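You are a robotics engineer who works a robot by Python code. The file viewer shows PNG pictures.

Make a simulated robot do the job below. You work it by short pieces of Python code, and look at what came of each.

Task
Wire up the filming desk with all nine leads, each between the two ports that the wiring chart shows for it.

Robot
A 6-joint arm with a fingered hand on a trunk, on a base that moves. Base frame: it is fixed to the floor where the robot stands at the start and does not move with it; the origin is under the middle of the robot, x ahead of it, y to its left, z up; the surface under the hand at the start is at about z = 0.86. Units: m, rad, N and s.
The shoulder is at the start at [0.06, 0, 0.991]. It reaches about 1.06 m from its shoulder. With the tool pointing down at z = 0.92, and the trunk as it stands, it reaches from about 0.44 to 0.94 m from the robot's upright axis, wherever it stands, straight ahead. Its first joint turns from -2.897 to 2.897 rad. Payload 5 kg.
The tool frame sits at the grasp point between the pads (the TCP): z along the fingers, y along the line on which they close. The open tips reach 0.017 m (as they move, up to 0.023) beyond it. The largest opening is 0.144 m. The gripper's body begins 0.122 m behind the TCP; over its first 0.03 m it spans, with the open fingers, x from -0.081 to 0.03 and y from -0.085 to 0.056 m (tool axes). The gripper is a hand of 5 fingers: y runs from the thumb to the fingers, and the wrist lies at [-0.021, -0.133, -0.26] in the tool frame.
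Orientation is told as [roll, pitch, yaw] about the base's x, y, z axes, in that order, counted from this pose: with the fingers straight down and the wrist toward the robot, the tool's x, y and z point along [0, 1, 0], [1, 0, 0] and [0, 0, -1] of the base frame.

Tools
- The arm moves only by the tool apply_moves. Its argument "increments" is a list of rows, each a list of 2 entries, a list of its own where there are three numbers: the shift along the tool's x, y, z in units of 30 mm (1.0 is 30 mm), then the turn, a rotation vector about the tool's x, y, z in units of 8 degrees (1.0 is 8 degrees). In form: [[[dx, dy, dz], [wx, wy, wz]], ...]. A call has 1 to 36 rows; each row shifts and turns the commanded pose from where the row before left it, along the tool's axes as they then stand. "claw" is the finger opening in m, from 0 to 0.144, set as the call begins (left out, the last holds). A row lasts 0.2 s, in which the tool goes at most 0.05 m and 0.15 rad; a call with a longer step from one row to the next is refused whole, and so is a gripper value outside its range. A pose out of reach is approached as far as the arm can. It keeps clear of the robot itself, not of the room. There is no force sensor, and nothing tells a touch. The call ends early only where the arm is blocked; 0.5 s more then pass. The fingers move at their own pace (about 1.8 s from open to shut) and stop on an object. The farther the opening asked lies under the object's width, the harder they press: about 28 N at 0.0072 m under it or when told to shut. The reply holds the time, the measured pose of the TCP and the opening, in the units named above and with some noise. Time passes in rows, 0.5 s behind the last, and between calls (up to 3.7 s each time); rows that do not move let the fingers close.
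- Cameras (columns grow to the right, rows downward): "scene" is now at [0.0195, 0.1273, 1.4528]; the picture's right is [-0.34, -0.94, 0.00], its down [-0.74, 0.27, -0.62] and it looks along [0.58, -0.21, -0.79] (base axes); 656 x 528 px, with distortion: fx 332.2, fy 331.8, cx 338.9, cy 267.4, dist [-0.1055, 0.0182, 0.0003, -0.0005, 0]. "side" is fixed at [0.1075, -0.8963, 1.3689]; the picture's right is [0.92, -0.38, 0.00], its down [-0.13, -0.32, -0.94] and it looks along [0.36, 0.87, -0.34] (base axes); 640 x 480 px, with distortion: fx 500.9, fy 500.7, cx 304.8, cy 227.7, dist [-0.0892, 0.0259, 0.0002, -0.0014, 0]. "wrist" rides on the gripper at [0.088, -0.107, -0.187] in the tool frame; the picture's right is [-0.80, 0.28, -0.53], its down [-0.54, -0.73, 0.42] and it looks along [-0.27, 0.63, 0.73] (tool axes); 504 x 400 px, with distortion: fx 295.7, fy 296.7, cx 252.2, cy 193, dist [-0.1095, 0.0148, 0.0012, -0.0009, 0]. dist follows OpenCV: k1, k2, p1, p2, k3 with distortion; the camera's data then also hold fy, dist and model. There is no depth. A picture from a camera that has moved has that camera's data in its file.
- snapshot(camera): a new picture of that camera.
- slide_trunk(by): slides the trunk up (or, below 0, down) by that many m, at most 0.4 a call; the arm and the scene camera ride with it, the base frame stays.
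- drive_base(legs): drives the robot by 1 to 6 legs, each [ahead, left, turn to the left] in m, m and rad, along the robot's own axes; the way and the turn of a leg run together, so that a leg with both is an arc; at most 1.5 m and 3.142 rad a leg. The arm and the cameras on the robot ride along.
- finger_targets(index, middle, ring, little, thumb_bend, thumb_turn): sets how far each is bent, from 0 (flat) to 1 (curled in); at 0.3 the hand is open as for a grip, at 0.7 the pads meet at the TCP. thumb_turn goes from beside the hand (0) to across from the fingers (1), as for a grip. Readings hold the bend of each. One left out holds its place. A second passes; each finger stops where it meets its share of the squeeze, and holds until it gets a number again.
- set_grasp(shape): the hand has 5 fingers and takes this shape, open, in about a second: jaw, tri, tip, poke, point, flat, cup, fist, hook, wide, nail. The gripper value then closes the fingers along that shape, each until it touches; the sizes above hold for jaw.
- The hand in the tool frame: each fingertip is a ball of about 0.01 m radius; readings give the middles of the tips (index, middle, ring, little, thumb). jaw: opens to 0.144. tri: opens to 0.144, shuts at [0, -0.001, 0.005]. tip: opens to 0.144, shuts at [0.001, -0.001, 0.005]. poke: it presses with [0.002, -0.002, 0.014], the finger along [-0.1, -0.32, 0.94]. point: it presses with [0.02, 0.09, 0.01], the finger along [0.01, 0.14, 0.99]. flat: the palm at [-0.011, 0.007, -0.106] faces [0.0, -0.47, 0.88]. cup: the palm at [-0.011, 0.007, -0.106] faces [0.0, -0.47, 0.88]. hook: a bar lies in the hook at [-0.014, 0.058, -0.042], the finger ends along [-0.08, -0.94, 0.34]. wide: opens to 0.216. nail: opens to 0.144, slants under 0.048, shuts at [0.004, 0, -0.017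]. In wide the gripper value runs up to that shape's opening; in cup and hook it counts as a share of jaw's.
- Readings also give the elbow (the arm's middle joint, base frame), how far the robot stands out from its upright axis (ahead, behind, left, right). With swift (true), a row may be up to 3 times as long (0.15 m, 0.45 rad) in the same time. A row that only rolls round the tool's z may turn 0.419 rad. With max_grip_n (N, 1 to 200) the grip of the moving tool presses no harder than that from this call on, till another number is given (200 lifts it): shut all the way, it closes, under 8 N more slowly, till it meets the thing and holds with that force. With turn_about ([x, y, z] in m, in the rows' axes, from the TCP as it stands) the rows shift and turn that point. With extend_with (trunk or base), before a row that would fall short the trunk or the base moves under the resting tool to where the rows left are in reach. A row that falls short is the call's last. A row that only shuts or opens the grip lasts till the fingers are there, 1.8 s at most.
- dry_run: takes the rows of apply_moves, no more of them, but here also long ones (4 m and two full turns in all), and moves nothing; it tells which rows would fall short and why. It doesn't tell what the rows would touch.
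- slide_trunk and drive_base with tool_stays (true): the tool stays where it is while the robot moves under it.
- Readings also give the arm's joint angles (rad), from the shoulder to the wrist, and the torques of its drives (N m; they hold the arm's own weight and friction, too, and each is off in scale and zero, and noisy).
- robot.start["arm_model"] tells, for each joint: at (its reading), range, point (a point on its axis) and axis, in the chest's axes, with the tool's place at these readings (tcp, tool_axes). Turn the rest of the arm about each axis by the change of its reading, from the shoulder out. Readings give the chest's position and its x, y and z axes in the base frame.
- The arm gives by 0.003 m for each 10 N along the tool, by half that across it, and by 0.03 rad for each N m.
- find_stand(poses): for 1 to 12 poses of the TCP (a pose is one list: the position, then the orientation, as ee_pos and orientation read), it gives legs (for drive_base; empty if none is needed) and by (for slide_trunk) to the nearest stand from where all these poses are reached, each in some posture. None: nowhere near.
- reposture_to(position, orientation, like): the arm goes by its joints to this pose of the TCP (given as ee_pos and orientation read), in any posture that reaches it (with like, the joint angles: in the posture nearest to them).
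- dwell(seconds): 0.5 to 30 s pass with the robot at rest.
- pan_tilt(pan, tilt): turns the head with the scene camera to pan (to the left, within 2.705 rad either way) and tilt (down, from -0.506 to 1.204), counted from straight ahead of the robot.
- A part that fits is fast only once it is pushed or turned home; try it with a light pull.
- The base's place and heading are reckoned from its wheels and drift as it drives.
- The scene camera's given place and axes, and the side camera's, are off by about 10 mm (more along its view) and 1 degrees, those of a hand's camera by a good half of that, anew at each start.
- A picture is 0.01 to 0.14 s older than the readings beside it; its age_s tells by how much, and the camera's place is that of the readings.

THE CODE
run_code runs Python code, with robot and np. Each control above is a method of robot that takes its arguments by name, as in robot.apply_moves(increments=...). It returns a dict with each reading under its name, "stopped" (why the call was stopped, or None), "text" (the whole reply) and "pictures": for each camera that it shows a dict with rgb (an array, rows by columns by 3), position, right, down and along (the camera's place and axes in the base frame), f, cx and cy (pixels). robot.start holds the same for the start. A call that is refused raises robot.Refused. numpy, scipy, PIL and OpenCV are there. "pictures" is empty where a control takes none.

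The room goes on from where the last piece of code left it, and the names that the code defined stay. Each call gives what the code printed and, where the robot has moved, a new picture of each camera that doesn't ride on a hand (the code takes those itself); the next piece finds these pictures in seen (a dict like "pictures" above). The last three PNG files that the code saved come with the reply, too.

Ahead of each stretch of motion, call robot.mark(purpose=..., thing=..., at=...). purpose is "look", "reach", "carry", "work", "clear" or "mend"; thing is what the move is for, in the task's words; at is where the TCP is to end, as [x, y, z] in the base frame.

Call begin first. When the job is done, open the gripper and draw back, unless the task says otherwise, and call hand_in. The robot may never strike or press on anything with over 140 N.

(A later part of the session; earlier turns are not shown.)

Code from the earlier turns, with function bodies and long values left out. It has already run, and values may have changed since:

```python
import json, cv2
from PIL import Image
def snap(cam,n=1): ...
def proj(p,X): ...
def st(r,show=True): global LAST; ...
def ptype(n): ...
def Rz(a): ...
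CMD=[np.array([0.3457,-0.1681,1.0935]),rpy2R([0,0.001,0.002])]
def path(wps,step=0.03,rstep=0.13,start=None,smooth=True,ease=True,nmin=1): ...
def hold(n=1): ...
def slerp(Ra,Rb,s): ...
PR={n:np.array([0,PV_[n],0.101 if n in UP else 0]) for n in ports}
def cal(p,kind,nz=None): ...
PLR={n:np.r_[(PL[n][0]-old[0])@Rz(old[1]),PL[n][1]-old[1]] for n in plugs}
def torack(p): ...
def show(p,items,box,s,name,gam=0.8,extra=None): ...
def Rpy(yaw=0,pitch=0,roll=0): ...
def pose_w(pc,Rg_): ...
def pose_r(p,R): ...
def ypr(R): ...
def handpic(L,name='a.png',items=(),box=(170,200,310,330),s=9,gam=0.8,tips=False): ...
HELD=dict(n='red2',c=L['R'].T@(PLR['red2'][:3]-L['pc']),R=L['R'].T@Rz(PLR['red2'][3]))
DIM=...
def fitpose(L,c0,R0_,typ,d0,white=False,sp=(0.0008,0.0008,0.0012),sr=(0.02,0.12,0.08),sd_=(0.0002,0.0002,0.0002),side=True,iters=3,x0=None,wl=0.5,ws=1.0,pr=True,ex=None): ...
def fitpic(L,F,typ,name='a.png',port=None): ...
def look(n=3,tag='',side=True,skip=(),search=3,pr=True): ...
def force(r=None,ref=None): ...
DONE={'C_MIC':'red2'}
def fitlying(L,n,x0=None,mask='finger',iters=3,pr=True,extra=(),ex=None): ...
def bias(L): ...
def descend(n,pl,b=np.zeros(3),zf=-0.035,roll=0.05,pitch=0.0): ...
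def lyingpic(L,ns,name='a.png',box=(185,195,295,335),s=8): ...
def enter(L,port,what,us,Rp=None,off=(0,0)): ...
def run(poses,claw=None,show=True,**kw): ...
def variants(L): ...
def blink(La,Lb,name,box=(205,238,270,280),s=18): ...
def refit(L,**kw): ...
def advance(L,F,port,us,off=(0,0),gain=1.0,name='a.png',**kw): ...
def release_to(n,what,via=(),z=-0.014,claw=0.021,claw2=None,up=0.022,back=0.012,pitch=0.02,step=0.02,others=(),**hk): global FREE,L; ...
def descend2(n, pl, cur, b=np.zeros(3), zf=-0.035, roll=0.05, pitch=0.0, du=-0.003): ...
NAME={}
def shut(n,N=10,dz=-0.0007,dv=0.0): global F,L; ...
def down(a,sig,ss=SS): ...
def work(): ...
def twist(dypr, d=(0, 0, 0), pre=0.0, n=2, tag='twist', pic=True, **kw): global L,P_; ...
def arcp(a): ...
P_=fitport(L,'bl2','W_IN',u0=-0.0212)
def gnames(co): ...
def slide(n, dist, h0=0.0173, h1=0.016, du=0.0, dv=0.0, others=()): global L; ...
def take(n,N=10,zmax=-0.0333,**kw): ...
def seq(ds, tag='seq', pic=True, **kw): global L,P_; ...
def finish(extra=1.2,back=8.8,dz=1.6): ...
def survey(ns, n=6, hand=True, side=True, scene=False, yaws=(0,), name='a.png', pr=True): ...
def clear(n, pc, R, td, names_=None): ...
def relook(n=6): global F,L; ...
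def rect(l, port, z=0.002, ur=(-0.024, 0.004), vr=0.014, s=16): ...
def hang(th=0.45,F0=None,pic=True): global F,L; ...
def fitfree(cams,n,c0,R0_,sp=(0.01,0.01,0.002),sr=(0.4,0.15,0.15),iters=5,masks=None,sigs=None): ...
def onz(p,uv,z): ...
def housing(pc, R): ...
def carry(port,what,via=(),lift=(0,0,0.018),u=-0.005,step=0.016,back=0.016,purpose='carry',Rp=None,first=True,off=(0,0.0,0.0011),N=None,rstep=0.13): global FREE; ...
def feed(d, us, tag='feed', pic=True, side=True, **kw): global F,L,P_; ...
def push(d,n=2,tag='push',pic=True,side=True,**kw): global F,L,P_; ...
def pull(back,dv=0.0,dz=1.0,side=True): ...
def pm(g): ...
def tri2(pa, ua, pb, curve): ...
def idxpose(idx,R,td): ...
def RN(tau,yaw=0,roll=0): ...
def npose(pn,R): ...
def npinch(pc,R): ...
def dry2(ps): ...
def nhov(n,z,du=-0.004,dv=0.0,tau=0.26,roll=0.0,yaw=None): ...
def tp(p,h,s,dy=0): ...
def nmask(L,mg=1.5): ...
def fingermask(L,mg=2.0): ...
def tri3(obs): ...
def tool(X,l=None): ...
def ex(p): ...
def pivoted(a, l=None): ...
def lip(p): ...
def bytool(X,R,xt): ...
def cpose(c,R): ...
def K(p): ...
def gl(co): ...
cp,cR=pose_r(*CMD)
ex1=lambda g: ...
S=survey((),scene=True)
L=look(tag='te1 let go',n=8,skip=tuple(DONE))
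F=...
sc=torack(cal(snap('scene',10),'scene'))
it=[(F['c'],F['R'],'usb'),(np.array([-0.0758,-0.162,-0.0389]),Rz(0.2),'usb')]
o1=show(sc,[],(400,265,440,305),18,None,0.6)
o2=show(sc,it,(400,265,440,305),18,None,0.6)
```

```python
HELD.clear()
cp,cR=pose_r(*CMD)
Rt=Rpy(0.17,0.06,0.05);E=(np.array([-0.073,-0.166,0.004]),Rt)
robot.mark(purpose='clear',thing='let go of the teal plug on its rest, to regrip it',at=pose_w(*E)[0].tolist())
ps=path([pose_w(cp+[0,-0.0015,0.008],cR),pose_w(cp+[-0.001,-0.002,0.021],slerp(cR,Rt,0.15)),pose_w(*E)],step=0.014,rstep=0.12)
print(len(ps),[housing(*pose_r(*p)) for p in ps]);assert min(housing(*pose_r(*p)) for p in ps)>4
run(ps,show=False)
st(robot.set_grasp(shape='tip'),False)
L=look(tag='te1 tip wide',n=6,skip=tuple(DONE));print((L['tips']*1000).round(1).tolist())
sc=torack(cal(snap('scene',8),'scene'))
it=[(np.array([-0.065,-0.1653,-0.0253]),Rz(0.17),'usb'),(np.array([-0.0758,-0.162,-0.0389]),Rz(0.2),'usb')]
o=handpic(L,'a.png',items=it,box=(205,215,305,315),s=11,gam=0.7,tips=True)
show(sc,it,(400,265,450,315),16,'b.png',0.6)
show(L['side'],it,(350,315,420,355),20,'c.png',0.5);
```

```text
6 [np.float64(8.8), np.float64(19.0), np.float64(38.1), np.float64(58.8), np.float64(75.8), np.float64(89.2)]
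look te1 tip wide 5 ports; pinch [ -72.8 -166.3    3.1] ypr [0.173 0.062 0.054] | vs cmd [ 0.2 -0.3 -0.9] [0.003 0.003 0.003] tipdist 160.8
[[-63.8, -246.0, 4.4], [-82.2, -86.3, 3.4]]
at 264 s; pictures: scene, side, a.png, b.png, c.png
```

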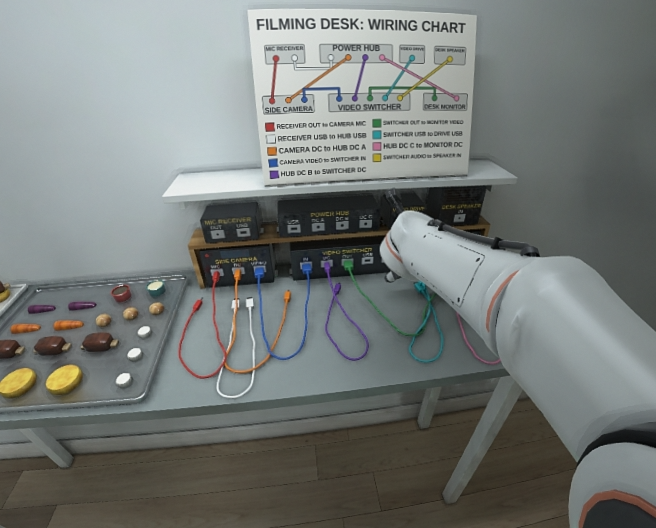

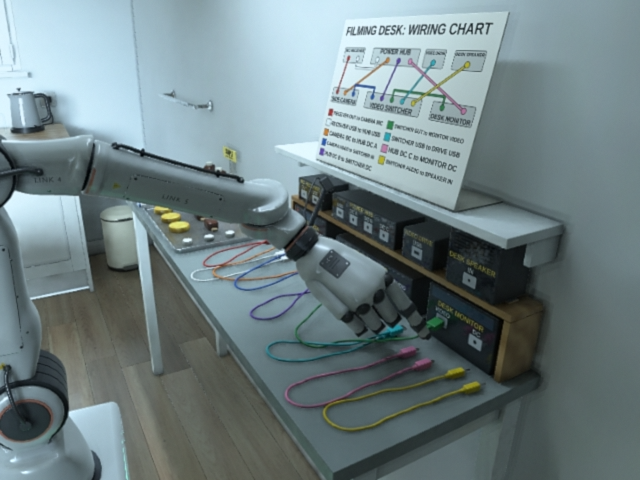

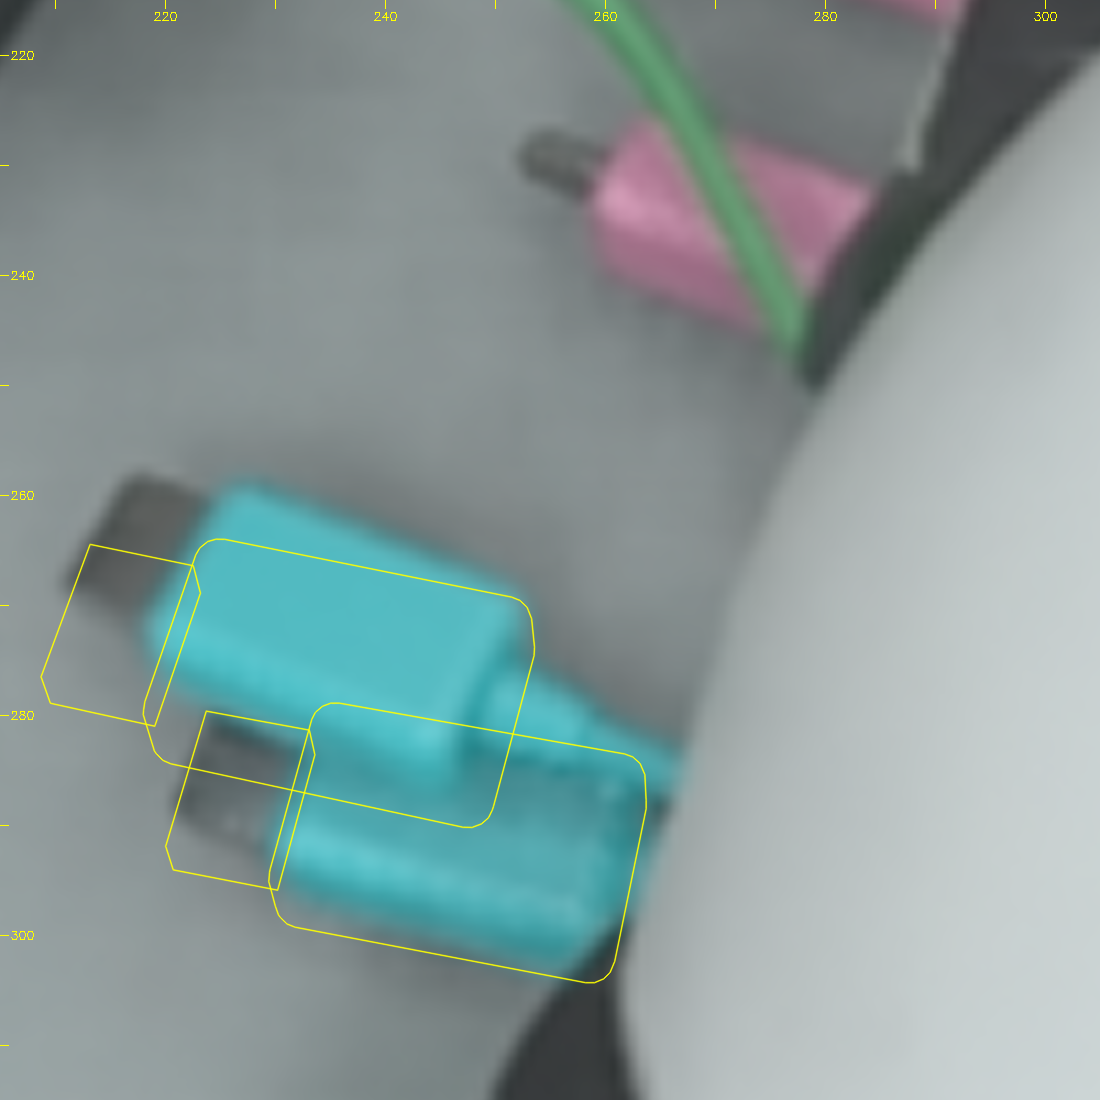

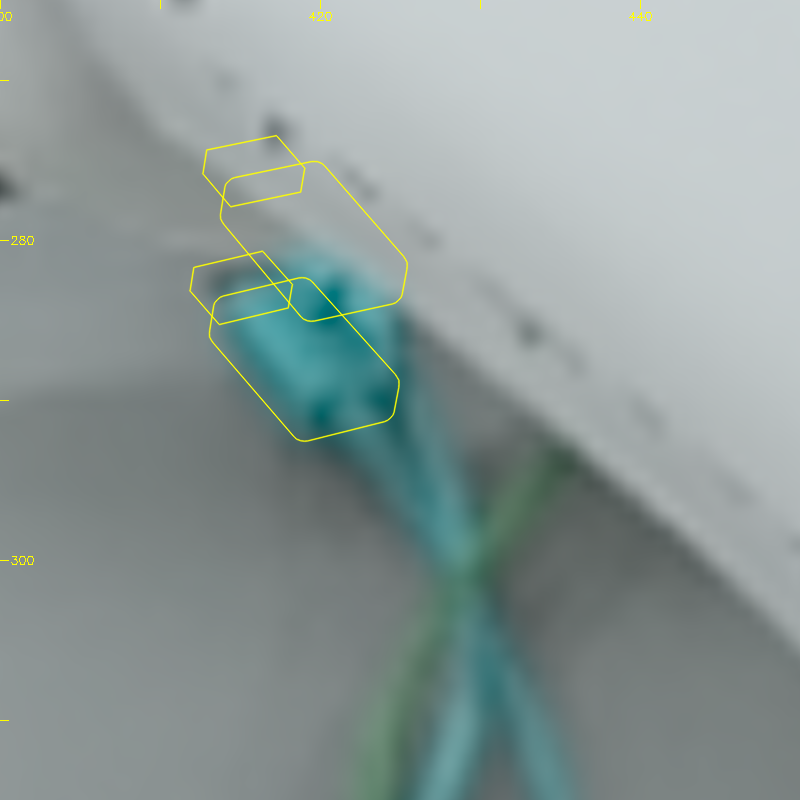

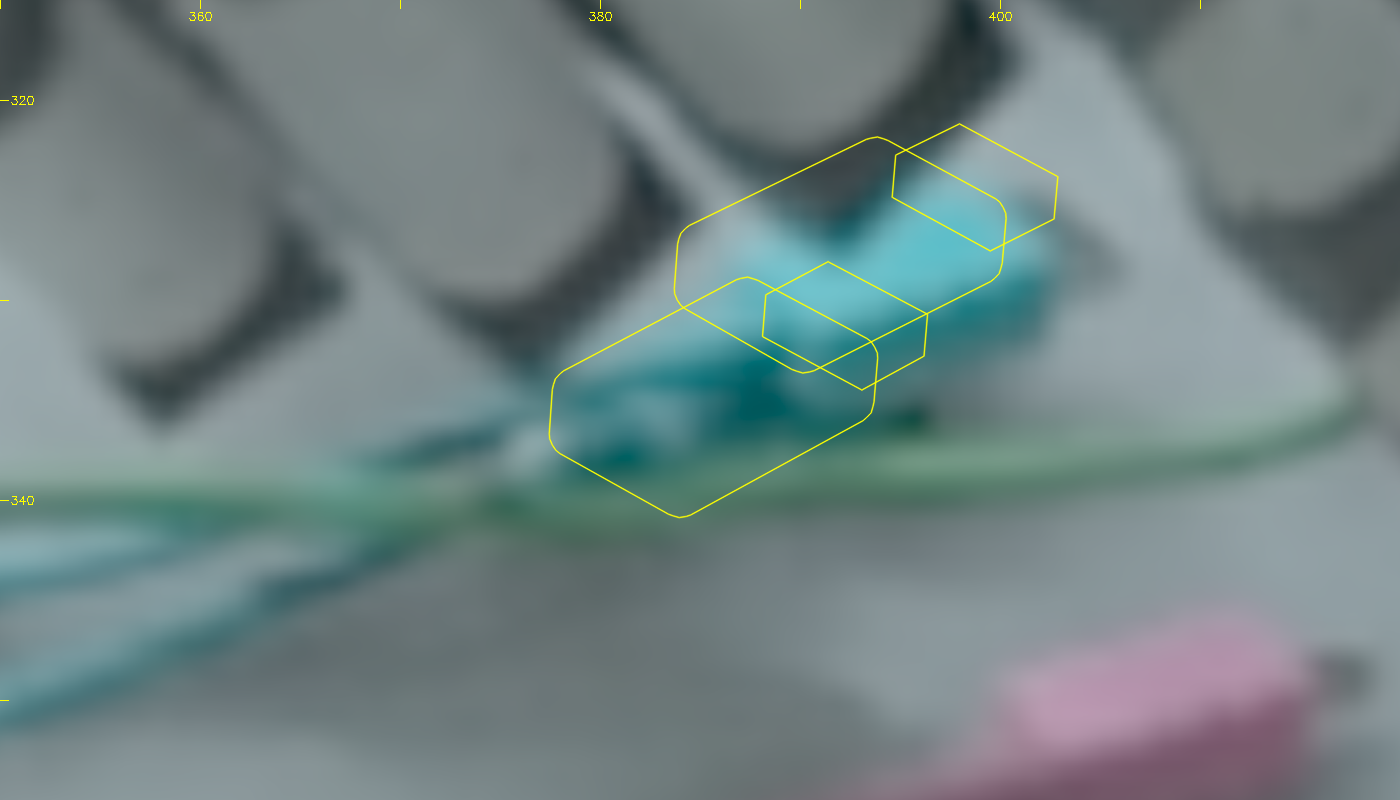

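```python
ex1=lambda g:(g[...,1]>276.5+(g[...,0]-226)*0.2)&(g[...,0]>226)|(g[...,0]>252)
exs=lambda g:(g[...,0]<391)|((g[...,1]<328)&(g[...,0]<396))|(g[...,1]>336)
for z0 in(-0.0295,-0.026):
    c,R_=fitfree([L['cam'],L['side']],'te1',np.array([-0.0635,-0.1735+(z0+0.0295)*0.6,z0]),Rz(0.03),sp=(0.005,0.005,0.005),sr=(0.2,0.2,0.3),masks=[ex1,exs],iters=7)
ex2=lambda g:(g[...,1]<285.5)&(g[...,0]>226)|(g[...,0]>256)
PLR['te2']=fitlying(L,'te2',x0=np.array([-0.0758,-0.162,-0.0389,0.2]),mask='none',ex=ex2,iters=5)
PLR['pi1']=fitlying(L,'pi1',mask='none',ex=lambda g:g[...,0]>262+(g[...,1]-226)*0.6-2)
it=[(c,R_,'usb'),(PLR['te2'][:3],Rz(PLR['te2'][3]),'usb')]
o=handpic(L,'a.png',items=it,box=(205,245,285,315),s=14,gam=0.7,tips=True)
show(L['side'],it,(365,318,415,348),24,'c.png',0.5);
print('te1 in te2 frame',((c-PLR['te2'][:3])@Rz(PLR['te2'][3])*1000).round(1))
```

```text
te1 c [ -62.5 -169.7  -28.3] ypr [-0.01  -0.048 -0.036] sd [0.24 0.28 0.6  0.02 0.03 0.05] cost/n 1.0
te1 c [ -62.5 -169.7  -28.3] ypr [-0.012 -0.046 -0.039] sd [0.24 0.28 0.59 0.02 0.03 0.05] cost/n 1.0
lying te2 [ -75.5 -163.5  -38.9] 0.103 moved [ 0.27 -1.47 -0.1 ] cost/n 4.7
lying pi1 [ -76.7 -224.5  -37.8] -0.048 moved [-0.68  0.26  0.05] cost/n 0.3
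te1 in te2 frame [12.3 -7.6 10.6]
at 264 s; pictures: a.png, c.png
```

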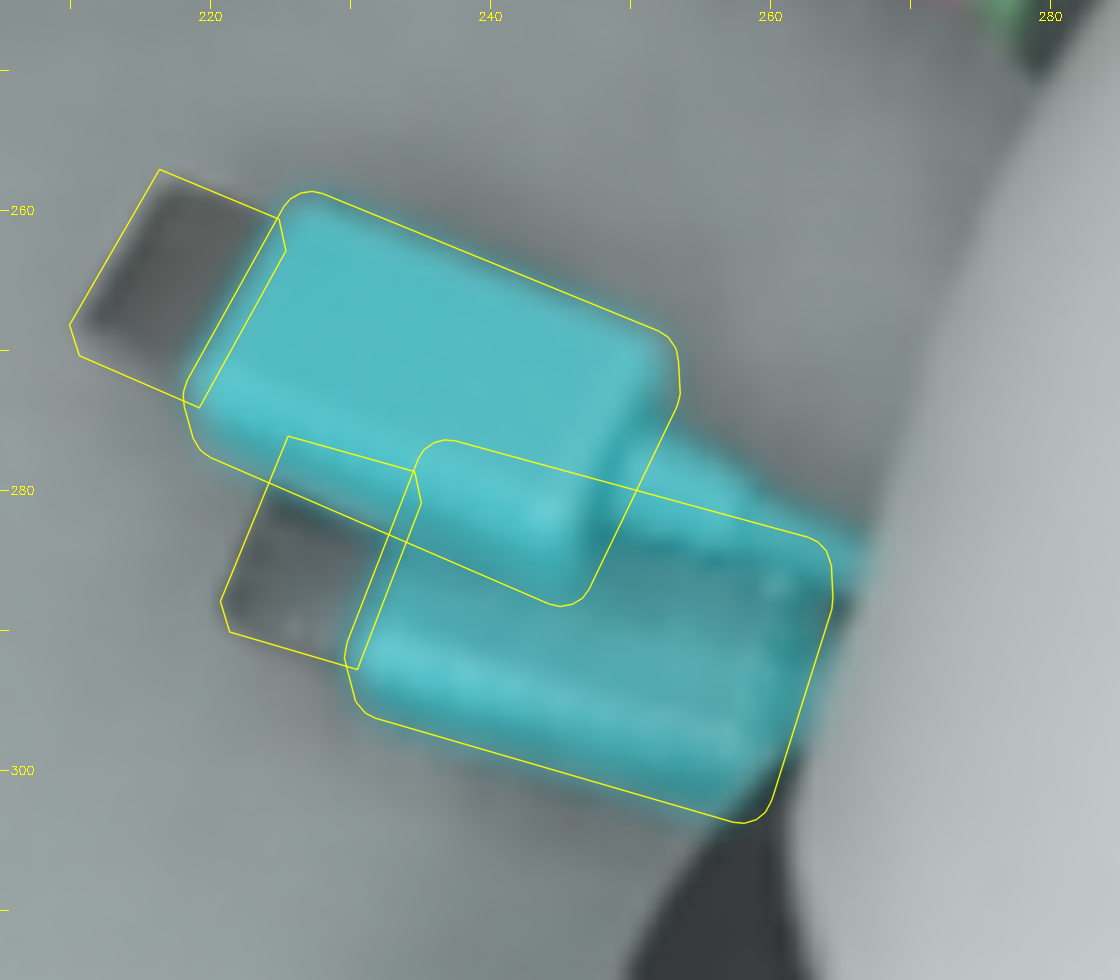

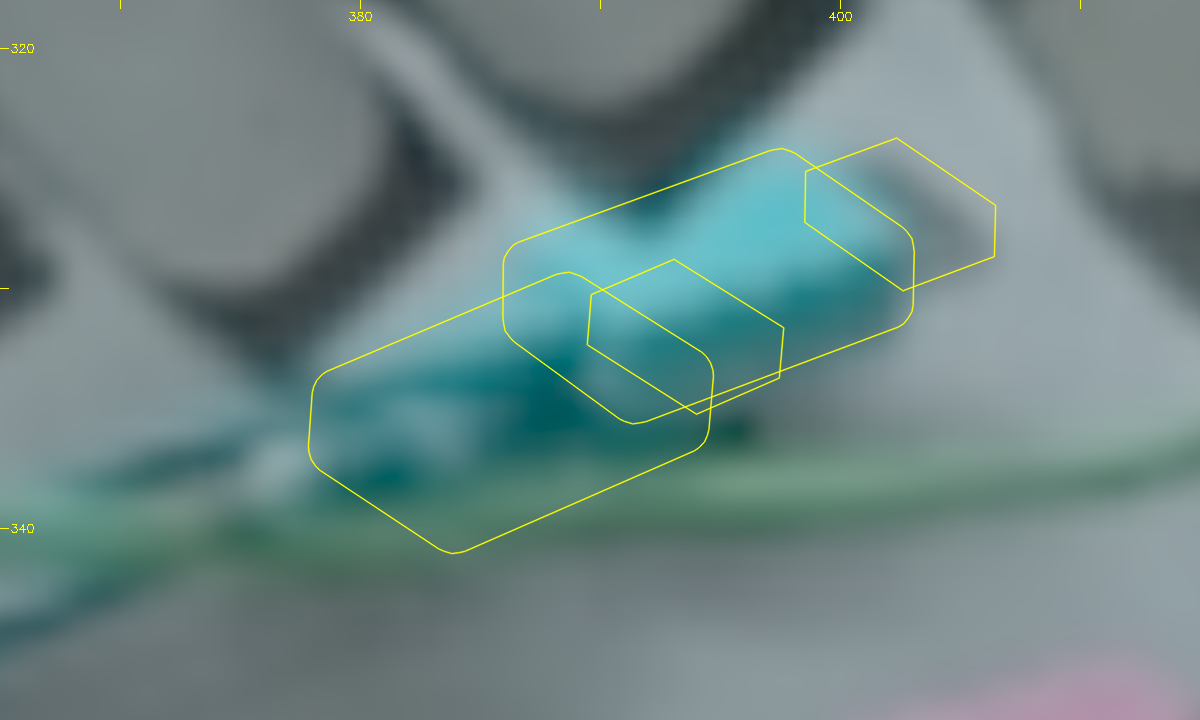

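```python
T1=(c.copy(),R_.copy())
Rt=Rpy(0.0,0.0,0.02);pg=c+R_@[-0.005,0,0]+[0,0.0008,0.001]
robot.mark(purpose='reach',thing=NAME['te1']+' (deeper grip)',at=pose_w(pg,Rt)[0].tolist())
ps=path([pose_w(np.r_[pg[:2],-0.007],Rt)],step=0.01,nmin=7)
ps+=path([pose_w(pg,Rt)],step=0.006,start=ps[-1])
print(len(ps))
run(ps,claw=0.029,max_grip_n=20,show=False);FREE=LAST
L=look(tag='te1 tip open',n=4,skip=tuple(DONE));print((L['tips']*1000).round(1).tolist())
sc=torack(cal(snap('scene',4),'scene'))
it=[(c,R_,'usb'),(PLR['te2'][:3],Rz(PLR['te2'][3]),'usb')]
o=handpic(L,'a.png',items=it,box=(195,205,295,305),s=11,gam=0.7,tips=True)
show(L['side'],it,(365,308,425,348),20,'c.png',0.5);
```

```text
12
look te1 tip open 4 ports; pinch [ -67.  -169.8  -27. ] ypr [0.002 0.001 0.019] | vs cmd [ 0.5 -0.9  0.5] [ 0.002  0.001 -0.001] tipdist 50.7
[[-67.7, -195.2, -26.1], [-66.2, -144.6, -27.5]]
at 267 s; pictures: scene, side, a.png, c.png
```

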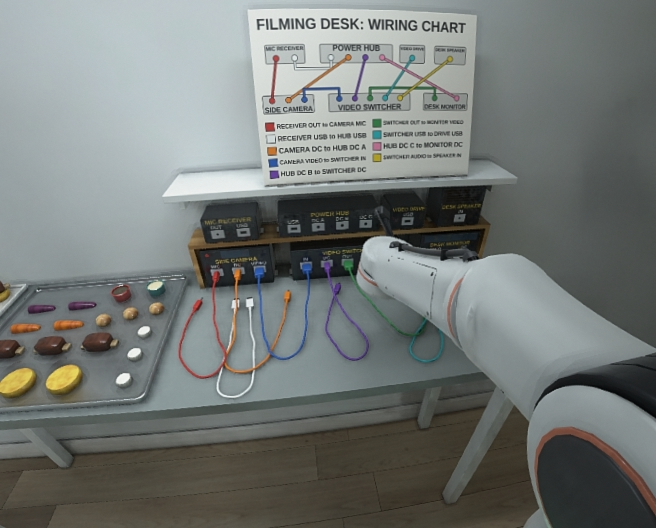

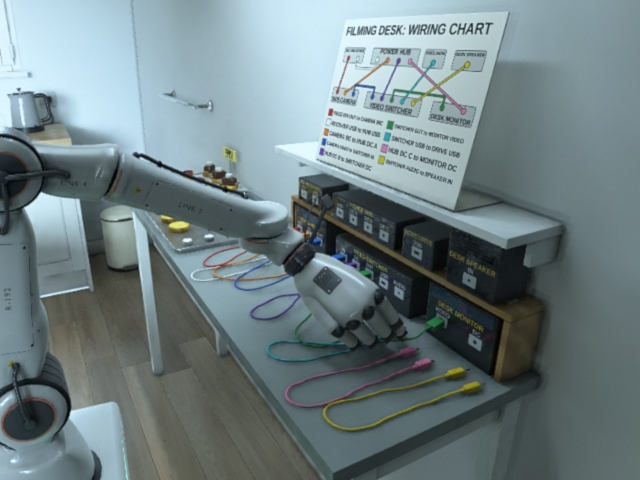

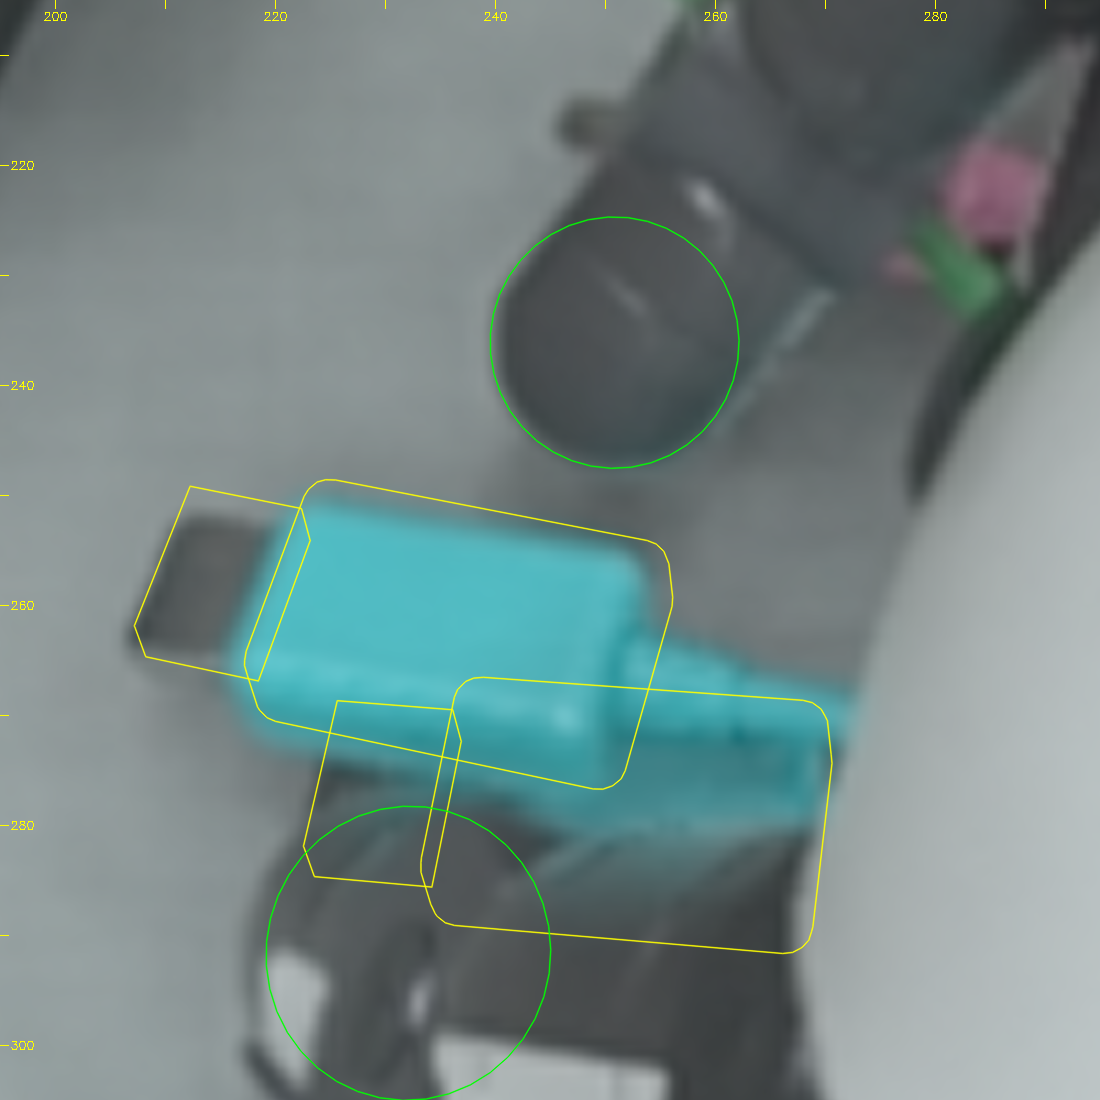

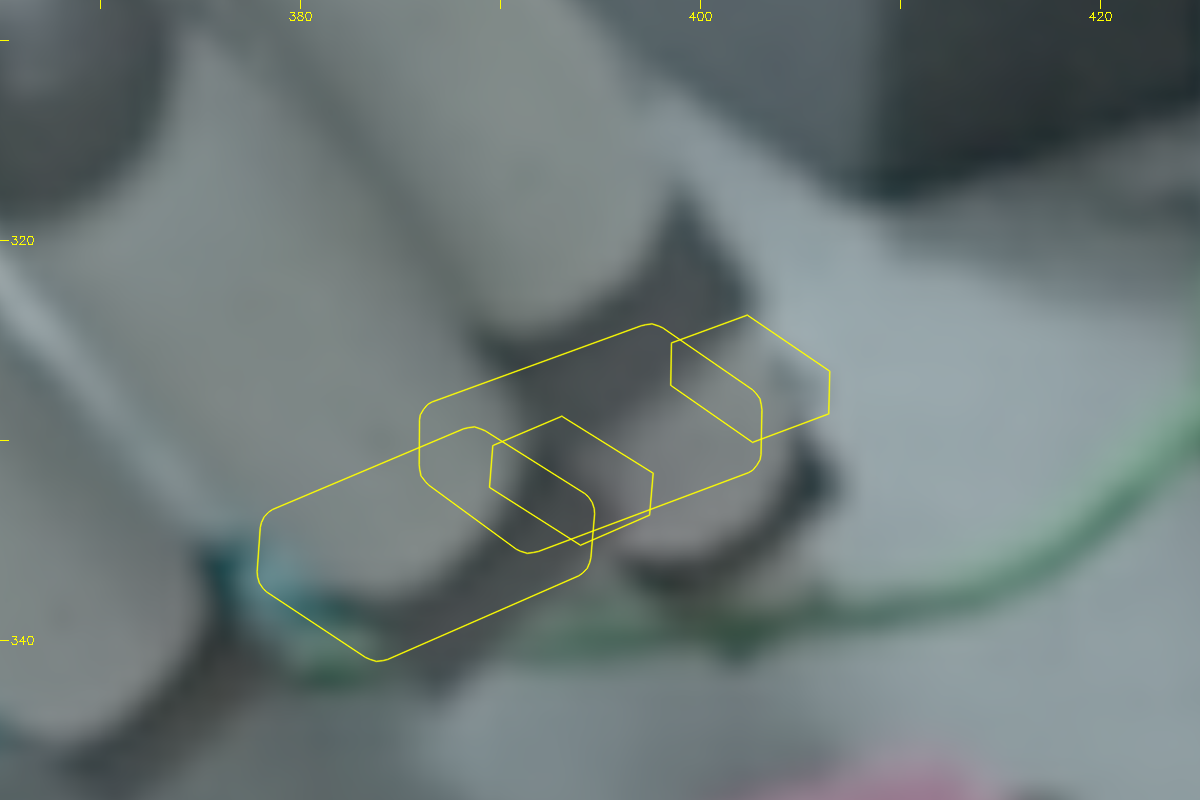

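```python
ex1=lambda g:(g[...,1]>268)&(g[...,0]>223)|((g[...,0]>250)&(g[...,1]>260))
for z0 in(-0.030,-0.027):
    F=fitpose(L,np.array([-0.061,-0.169+(z0+0.0283)*0.63,z0]),Rpy(0.04,-0.04,-0.03),'usb',DIM['usb'],sp=(0.004,0.004,0.003),sr=(0.1,0.08,0.08),side=False,ex=ex1,iters=5,wl=1,sd_=(0.00005,)*3)
o=handpic(L,'a.png',items=[(F['c'],F['R'],'usb')],box=(195,225,285,305),s=12,gam=0.7,tips=True)
print('tips in plug frame',(((L['tips']-F['c'])@F['R'])*1000).round(1).tolist())
```

```text
fit c [ -61.6 -168.1  -28. ] ypr [-0.033  0.038 -0.001] TIP [ -39.  -168.8  -28.9] d [-0.3  2.   2.2] [-0.071  0.08   0.026] [-0. -0.  0.] cost 38.3 sd [0.4  0.62 0.98 0.01 0.02 0.03]
fit c [ -62.2 -167.1  -26.5] ypr [-0.044  0.051 -0.004] TIP [ -39.5 -168.1  -27.7] d [-0.8  1.1  0.7] [-0.081  0.093  0.022] [-0. -0. -0.] cost 39.5 sd [0.36 0.58 0.9  0.01 0.02 0.03]
tips in plug frame [[-4.3, -28.3, 0.1], [-5.0, 22.4, -1.1]]
at 267 s; pictures: a.png
```

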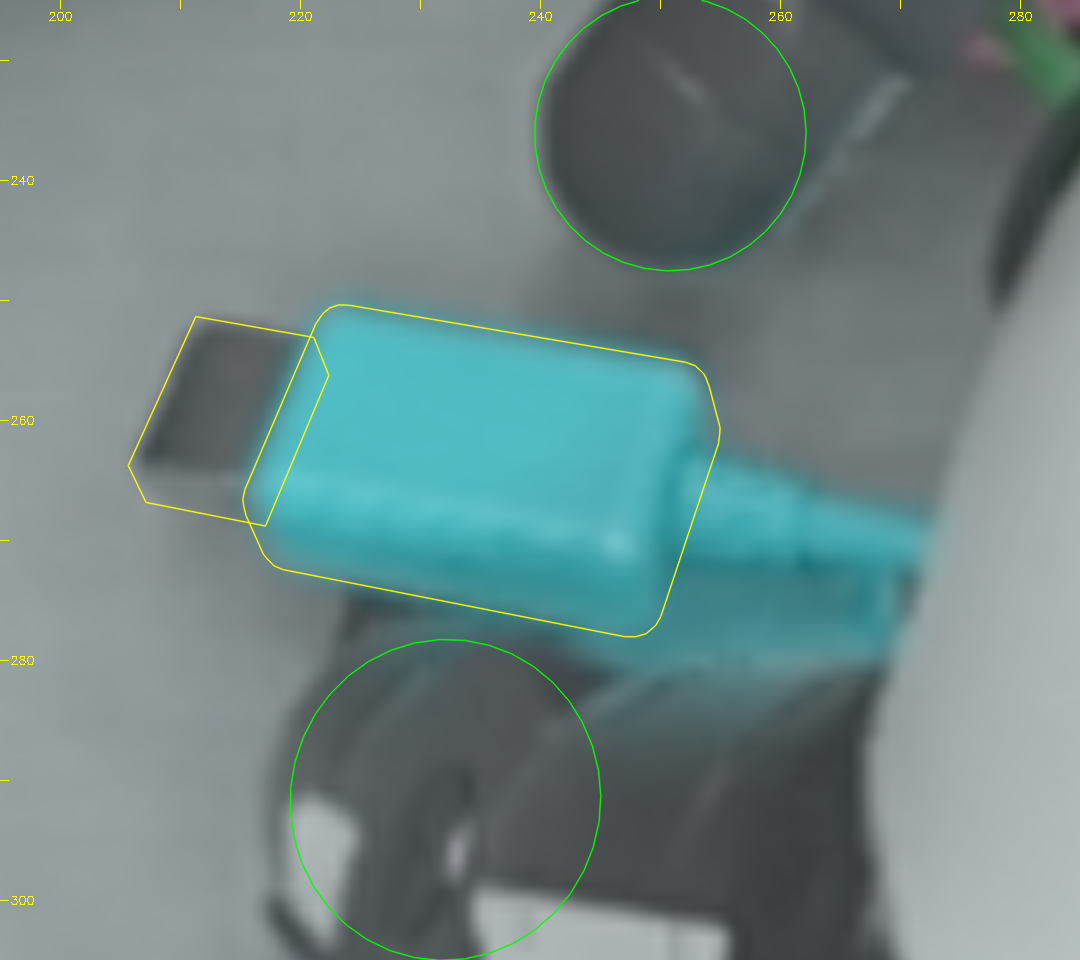

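```python
cp,cR=pose_r(*CMD)
run([pose_w(cp+[0,0.0004,-0.0017],cR)],show=False)
run(hold(1),claw=0.0,max_grip_n=10,show=False)
L=look(tag='te1 tip shut',n=5,skip=tuple(DONE));print(force(),(L['tips']*1000).round(1).tolist(),LAST['gripper_width'])
ex1=lambda g:(g[...,1]>268)&(g[...,0]>225)|((g[...,0]>250)&(g[...,1]>258))
F=fitpose(L,np.array([-0.0615,-0.1695,-0.0293]),Rpy(-0.02,0.0,0.0),'usb',DIM['usb'],sp=(0.004,0.004,0.001),sr=(0.1,0.06,0.06),side=False,ex=ex1,iters=5,wl=1,sd_=(0.00005,)*3)
o=handpic(L,'a.png',items=[(F['c'],F['R'],'usb')],box=(195,225,285,305),s=12,gam=0.7,tips=True)
print('tips in plug frame',(((L['tips']-F['c'])@F['R'])*1000).round(1).tolist())
```

```text
look te1 tip shut 4 ports; pinch [ -66.5 -169.   -29.3] ypr [0.002 0.002 0.019] | vs cmd [ 0.9 -0.5 -0.1] [ 0.002  0.002 -0.001] tipdist 32.3
[ 0.5 -0.6 -0.2] [[-65.1, -186.5, -27.9], [-66.6, -154.3, -28.7]] 0.0136
fit c [ -61.  -170.5  -28.9] ypr [-0.037  0.024 -0.02 ] TIP [ -38.4 -171.3  -29.5] d [ 0.6 -0.9  0.4] [-0.017  0.024 -0.02 ] [-0. -0. -0.] cost 32.8 sd [0.33 0.5  0.74 0.02 0.02 0.03]
tips in plug frame [[-3.5, -16.1, 0.6], [-6.2, 16.0, 0.4]]
at 270 s; pictures: scene, side, a.png
```

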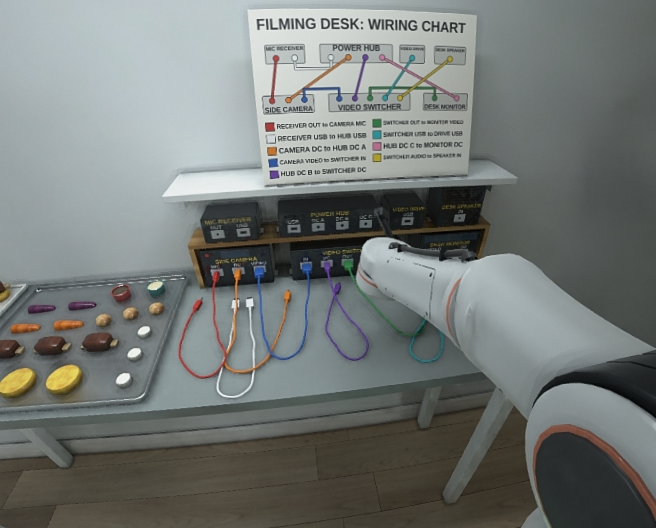

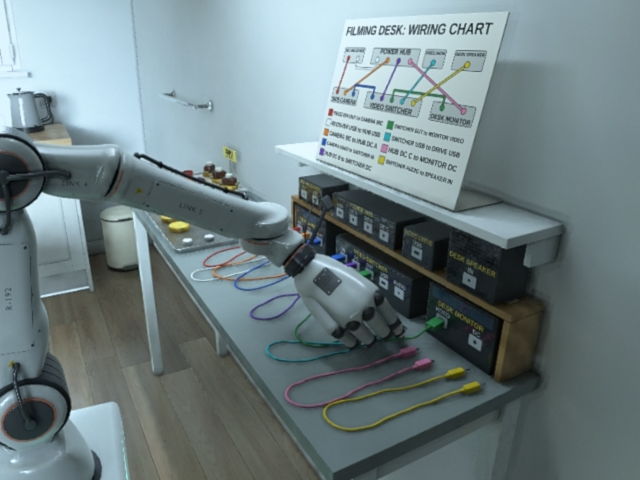

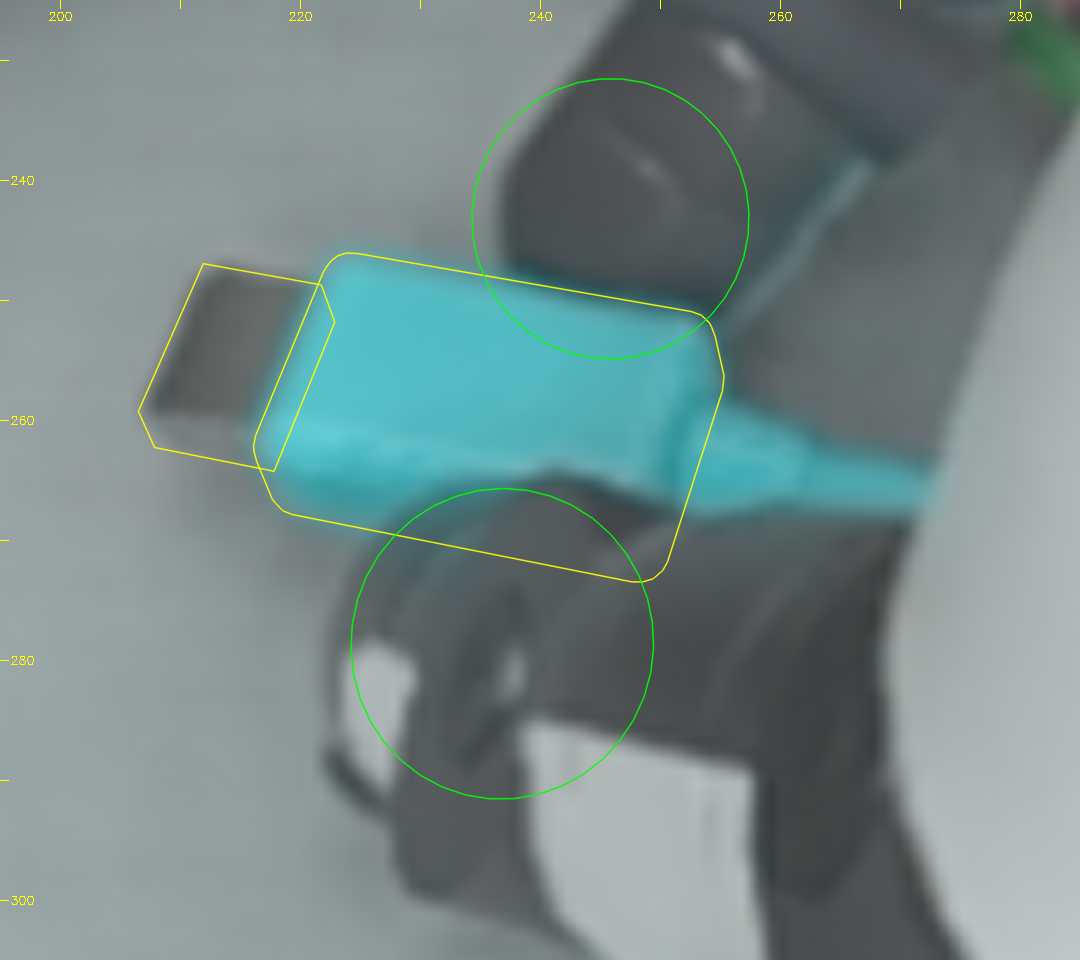

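```python
HELD.clear();HELD.update(n='te1',c=L['R'].T@(F['c']-L['pc']),R=L['R'].T@F['R'],d=F['d']);HELD['c0']=HELD['c'];HELD['R0']=HELD['R'];print((HELD['c']*1000).round(1),ypr(HELD['R']).round(3))
CUR=('te1','W_USB')
L,F=carry('W_USB','teal lead to SWITCHER USB',lift=(0.002,0.004,0.02),Rp=Rpy(0,0,0),N=20,off=(0,0.0,0.0009))
```

```text
[ 5.5 -1.5  0.4] [-0.039  0.022 -0.039]
rows 16 camera gap 52.4
look te1 pre 6 ports; pinch [-32.7 -49.8  -0.8] ypr [ 0.039 -0.019  0.04 ] | vs cmd [ 0.5 -1.1 -1.2] [0.001 0.004 0.002] tipdist 31.3
['H_B', 'H_C', 'D_USB', 'S_IN', 'W_AUD', 'M_DC']
fit c [-27.4 -51.2   0.1] ypr [ 0.003  0.049 -0.061] TIP [ -4.8 -51.2  -1. ] d [-0.1  0.1  0.5] [ 0.002  0.045 -0.063] [-0.1 -0.1  0. ] cost 24.8 sd [0.28 0.26 0.51 0.01 0.02 0.04]
in hand [ 5.3 -1.7  0.8] [-0.039  0.067 -0.102] tip by table calibration [-4.5 -1.  -0.4] tip by picture [-4.8 -1.2 -1. ]
at 273 s; pictures: scene, side, a.png
```

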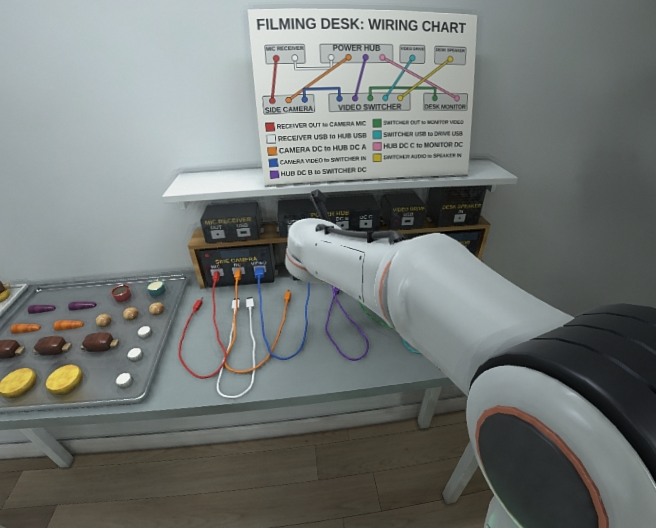

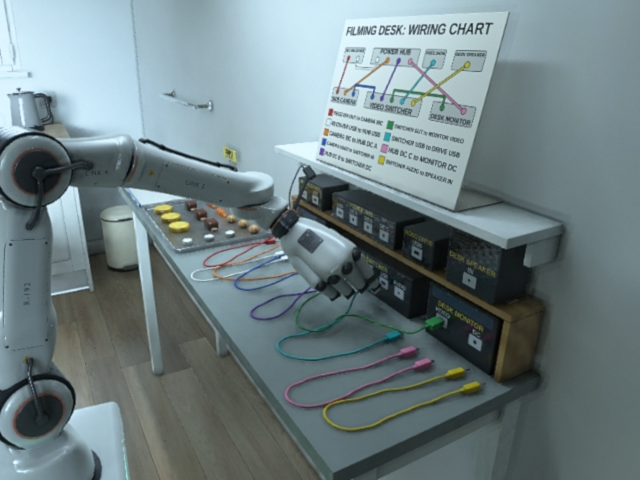

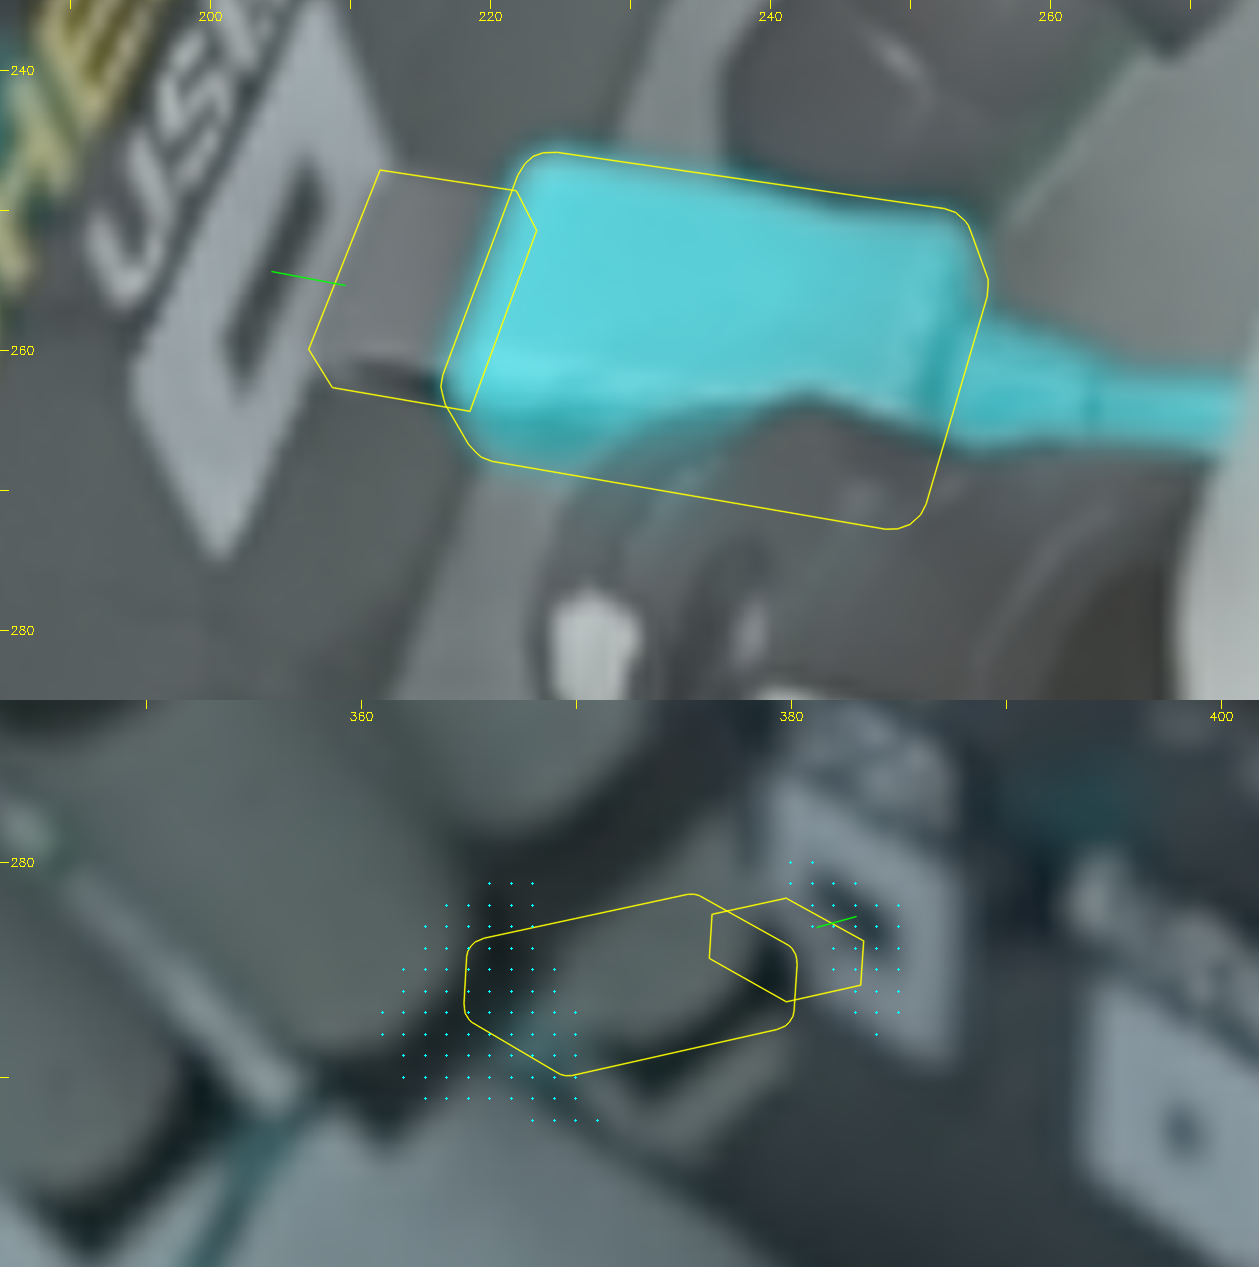

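```python
def feed2(d,us,dypr=(0,0,0),tag='feed',side=False,pic=True,**kw):
    # as feed, with a small turn about the plug's tip in the first row
    global L,F,P_
    cp,cR=pose_r(*CMD);o=F['tip']+(cp-L['pc']);Q=Rpy(*dypr);p1=o+Q@(cp-o)
    run([pose_w(p1+np.array([u,d[0],d[1]])/1000,Q@cR) for u in us],show=False,**kw)
    L=look(tag=CUR[0]+' '+tag,n=4,skip=tuple(DONE)+(CUR[1],));print('force',force(),'cmd',(L['cmd'][0]*1000).round(1))
    F=refit(L,sp=(0.002,0.0003,0.0008),sr=(0.012,0.04,0.04),side=side);P_=F;print('tip',((F['tip']-PR[CUR[1]])*1000).round(1),'tips',((L['tips']-PR[CUR[1]])*1000).round(1).tolist())
    if pic: fitpic(L,F,ptype(CUR[0]),port=CUR[1])
HELD['R']=Rpy(-0.039,0.04,-0.06);HELD['c']=np.array([0.0054,-0.0016,0.0006])
feed2((1.0,0.7),(1.5,3.5,5.2,6.4),dypr=(0,-0.015,0.015))
```

```text
look te1 feed 6 ports; pinch [-26.9 -48.1  -0.8] ypr [ 0.038 -0.039  0.054] | vs cmd [-0.  -0.4 -1.5] [-0.    -0.     0.001] tipdist 31.3
force [ 2.5  0.9 -0. ] cmd [-26.9 -47.7   0.7]
fit c [-21.9 -49.5   0.4] ypr [ 0.003  0.012 -0.01 ] TIP [  0.7 -49.5   0.1] d [-0.4 -0.1  0.7] [ 0.003  0.027 -0.026] [-0.2 -0.   0. ] cost 20.8 sd [0.27 0.25 0.47 0.01 0.02 0.03]
tip [0.7 0.5 0.1] tips [[-24.8, -15.5, 0.1], [-26.0, 15.8, -0.3]]
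at 277 s; pictures: scene, side, a.png
```

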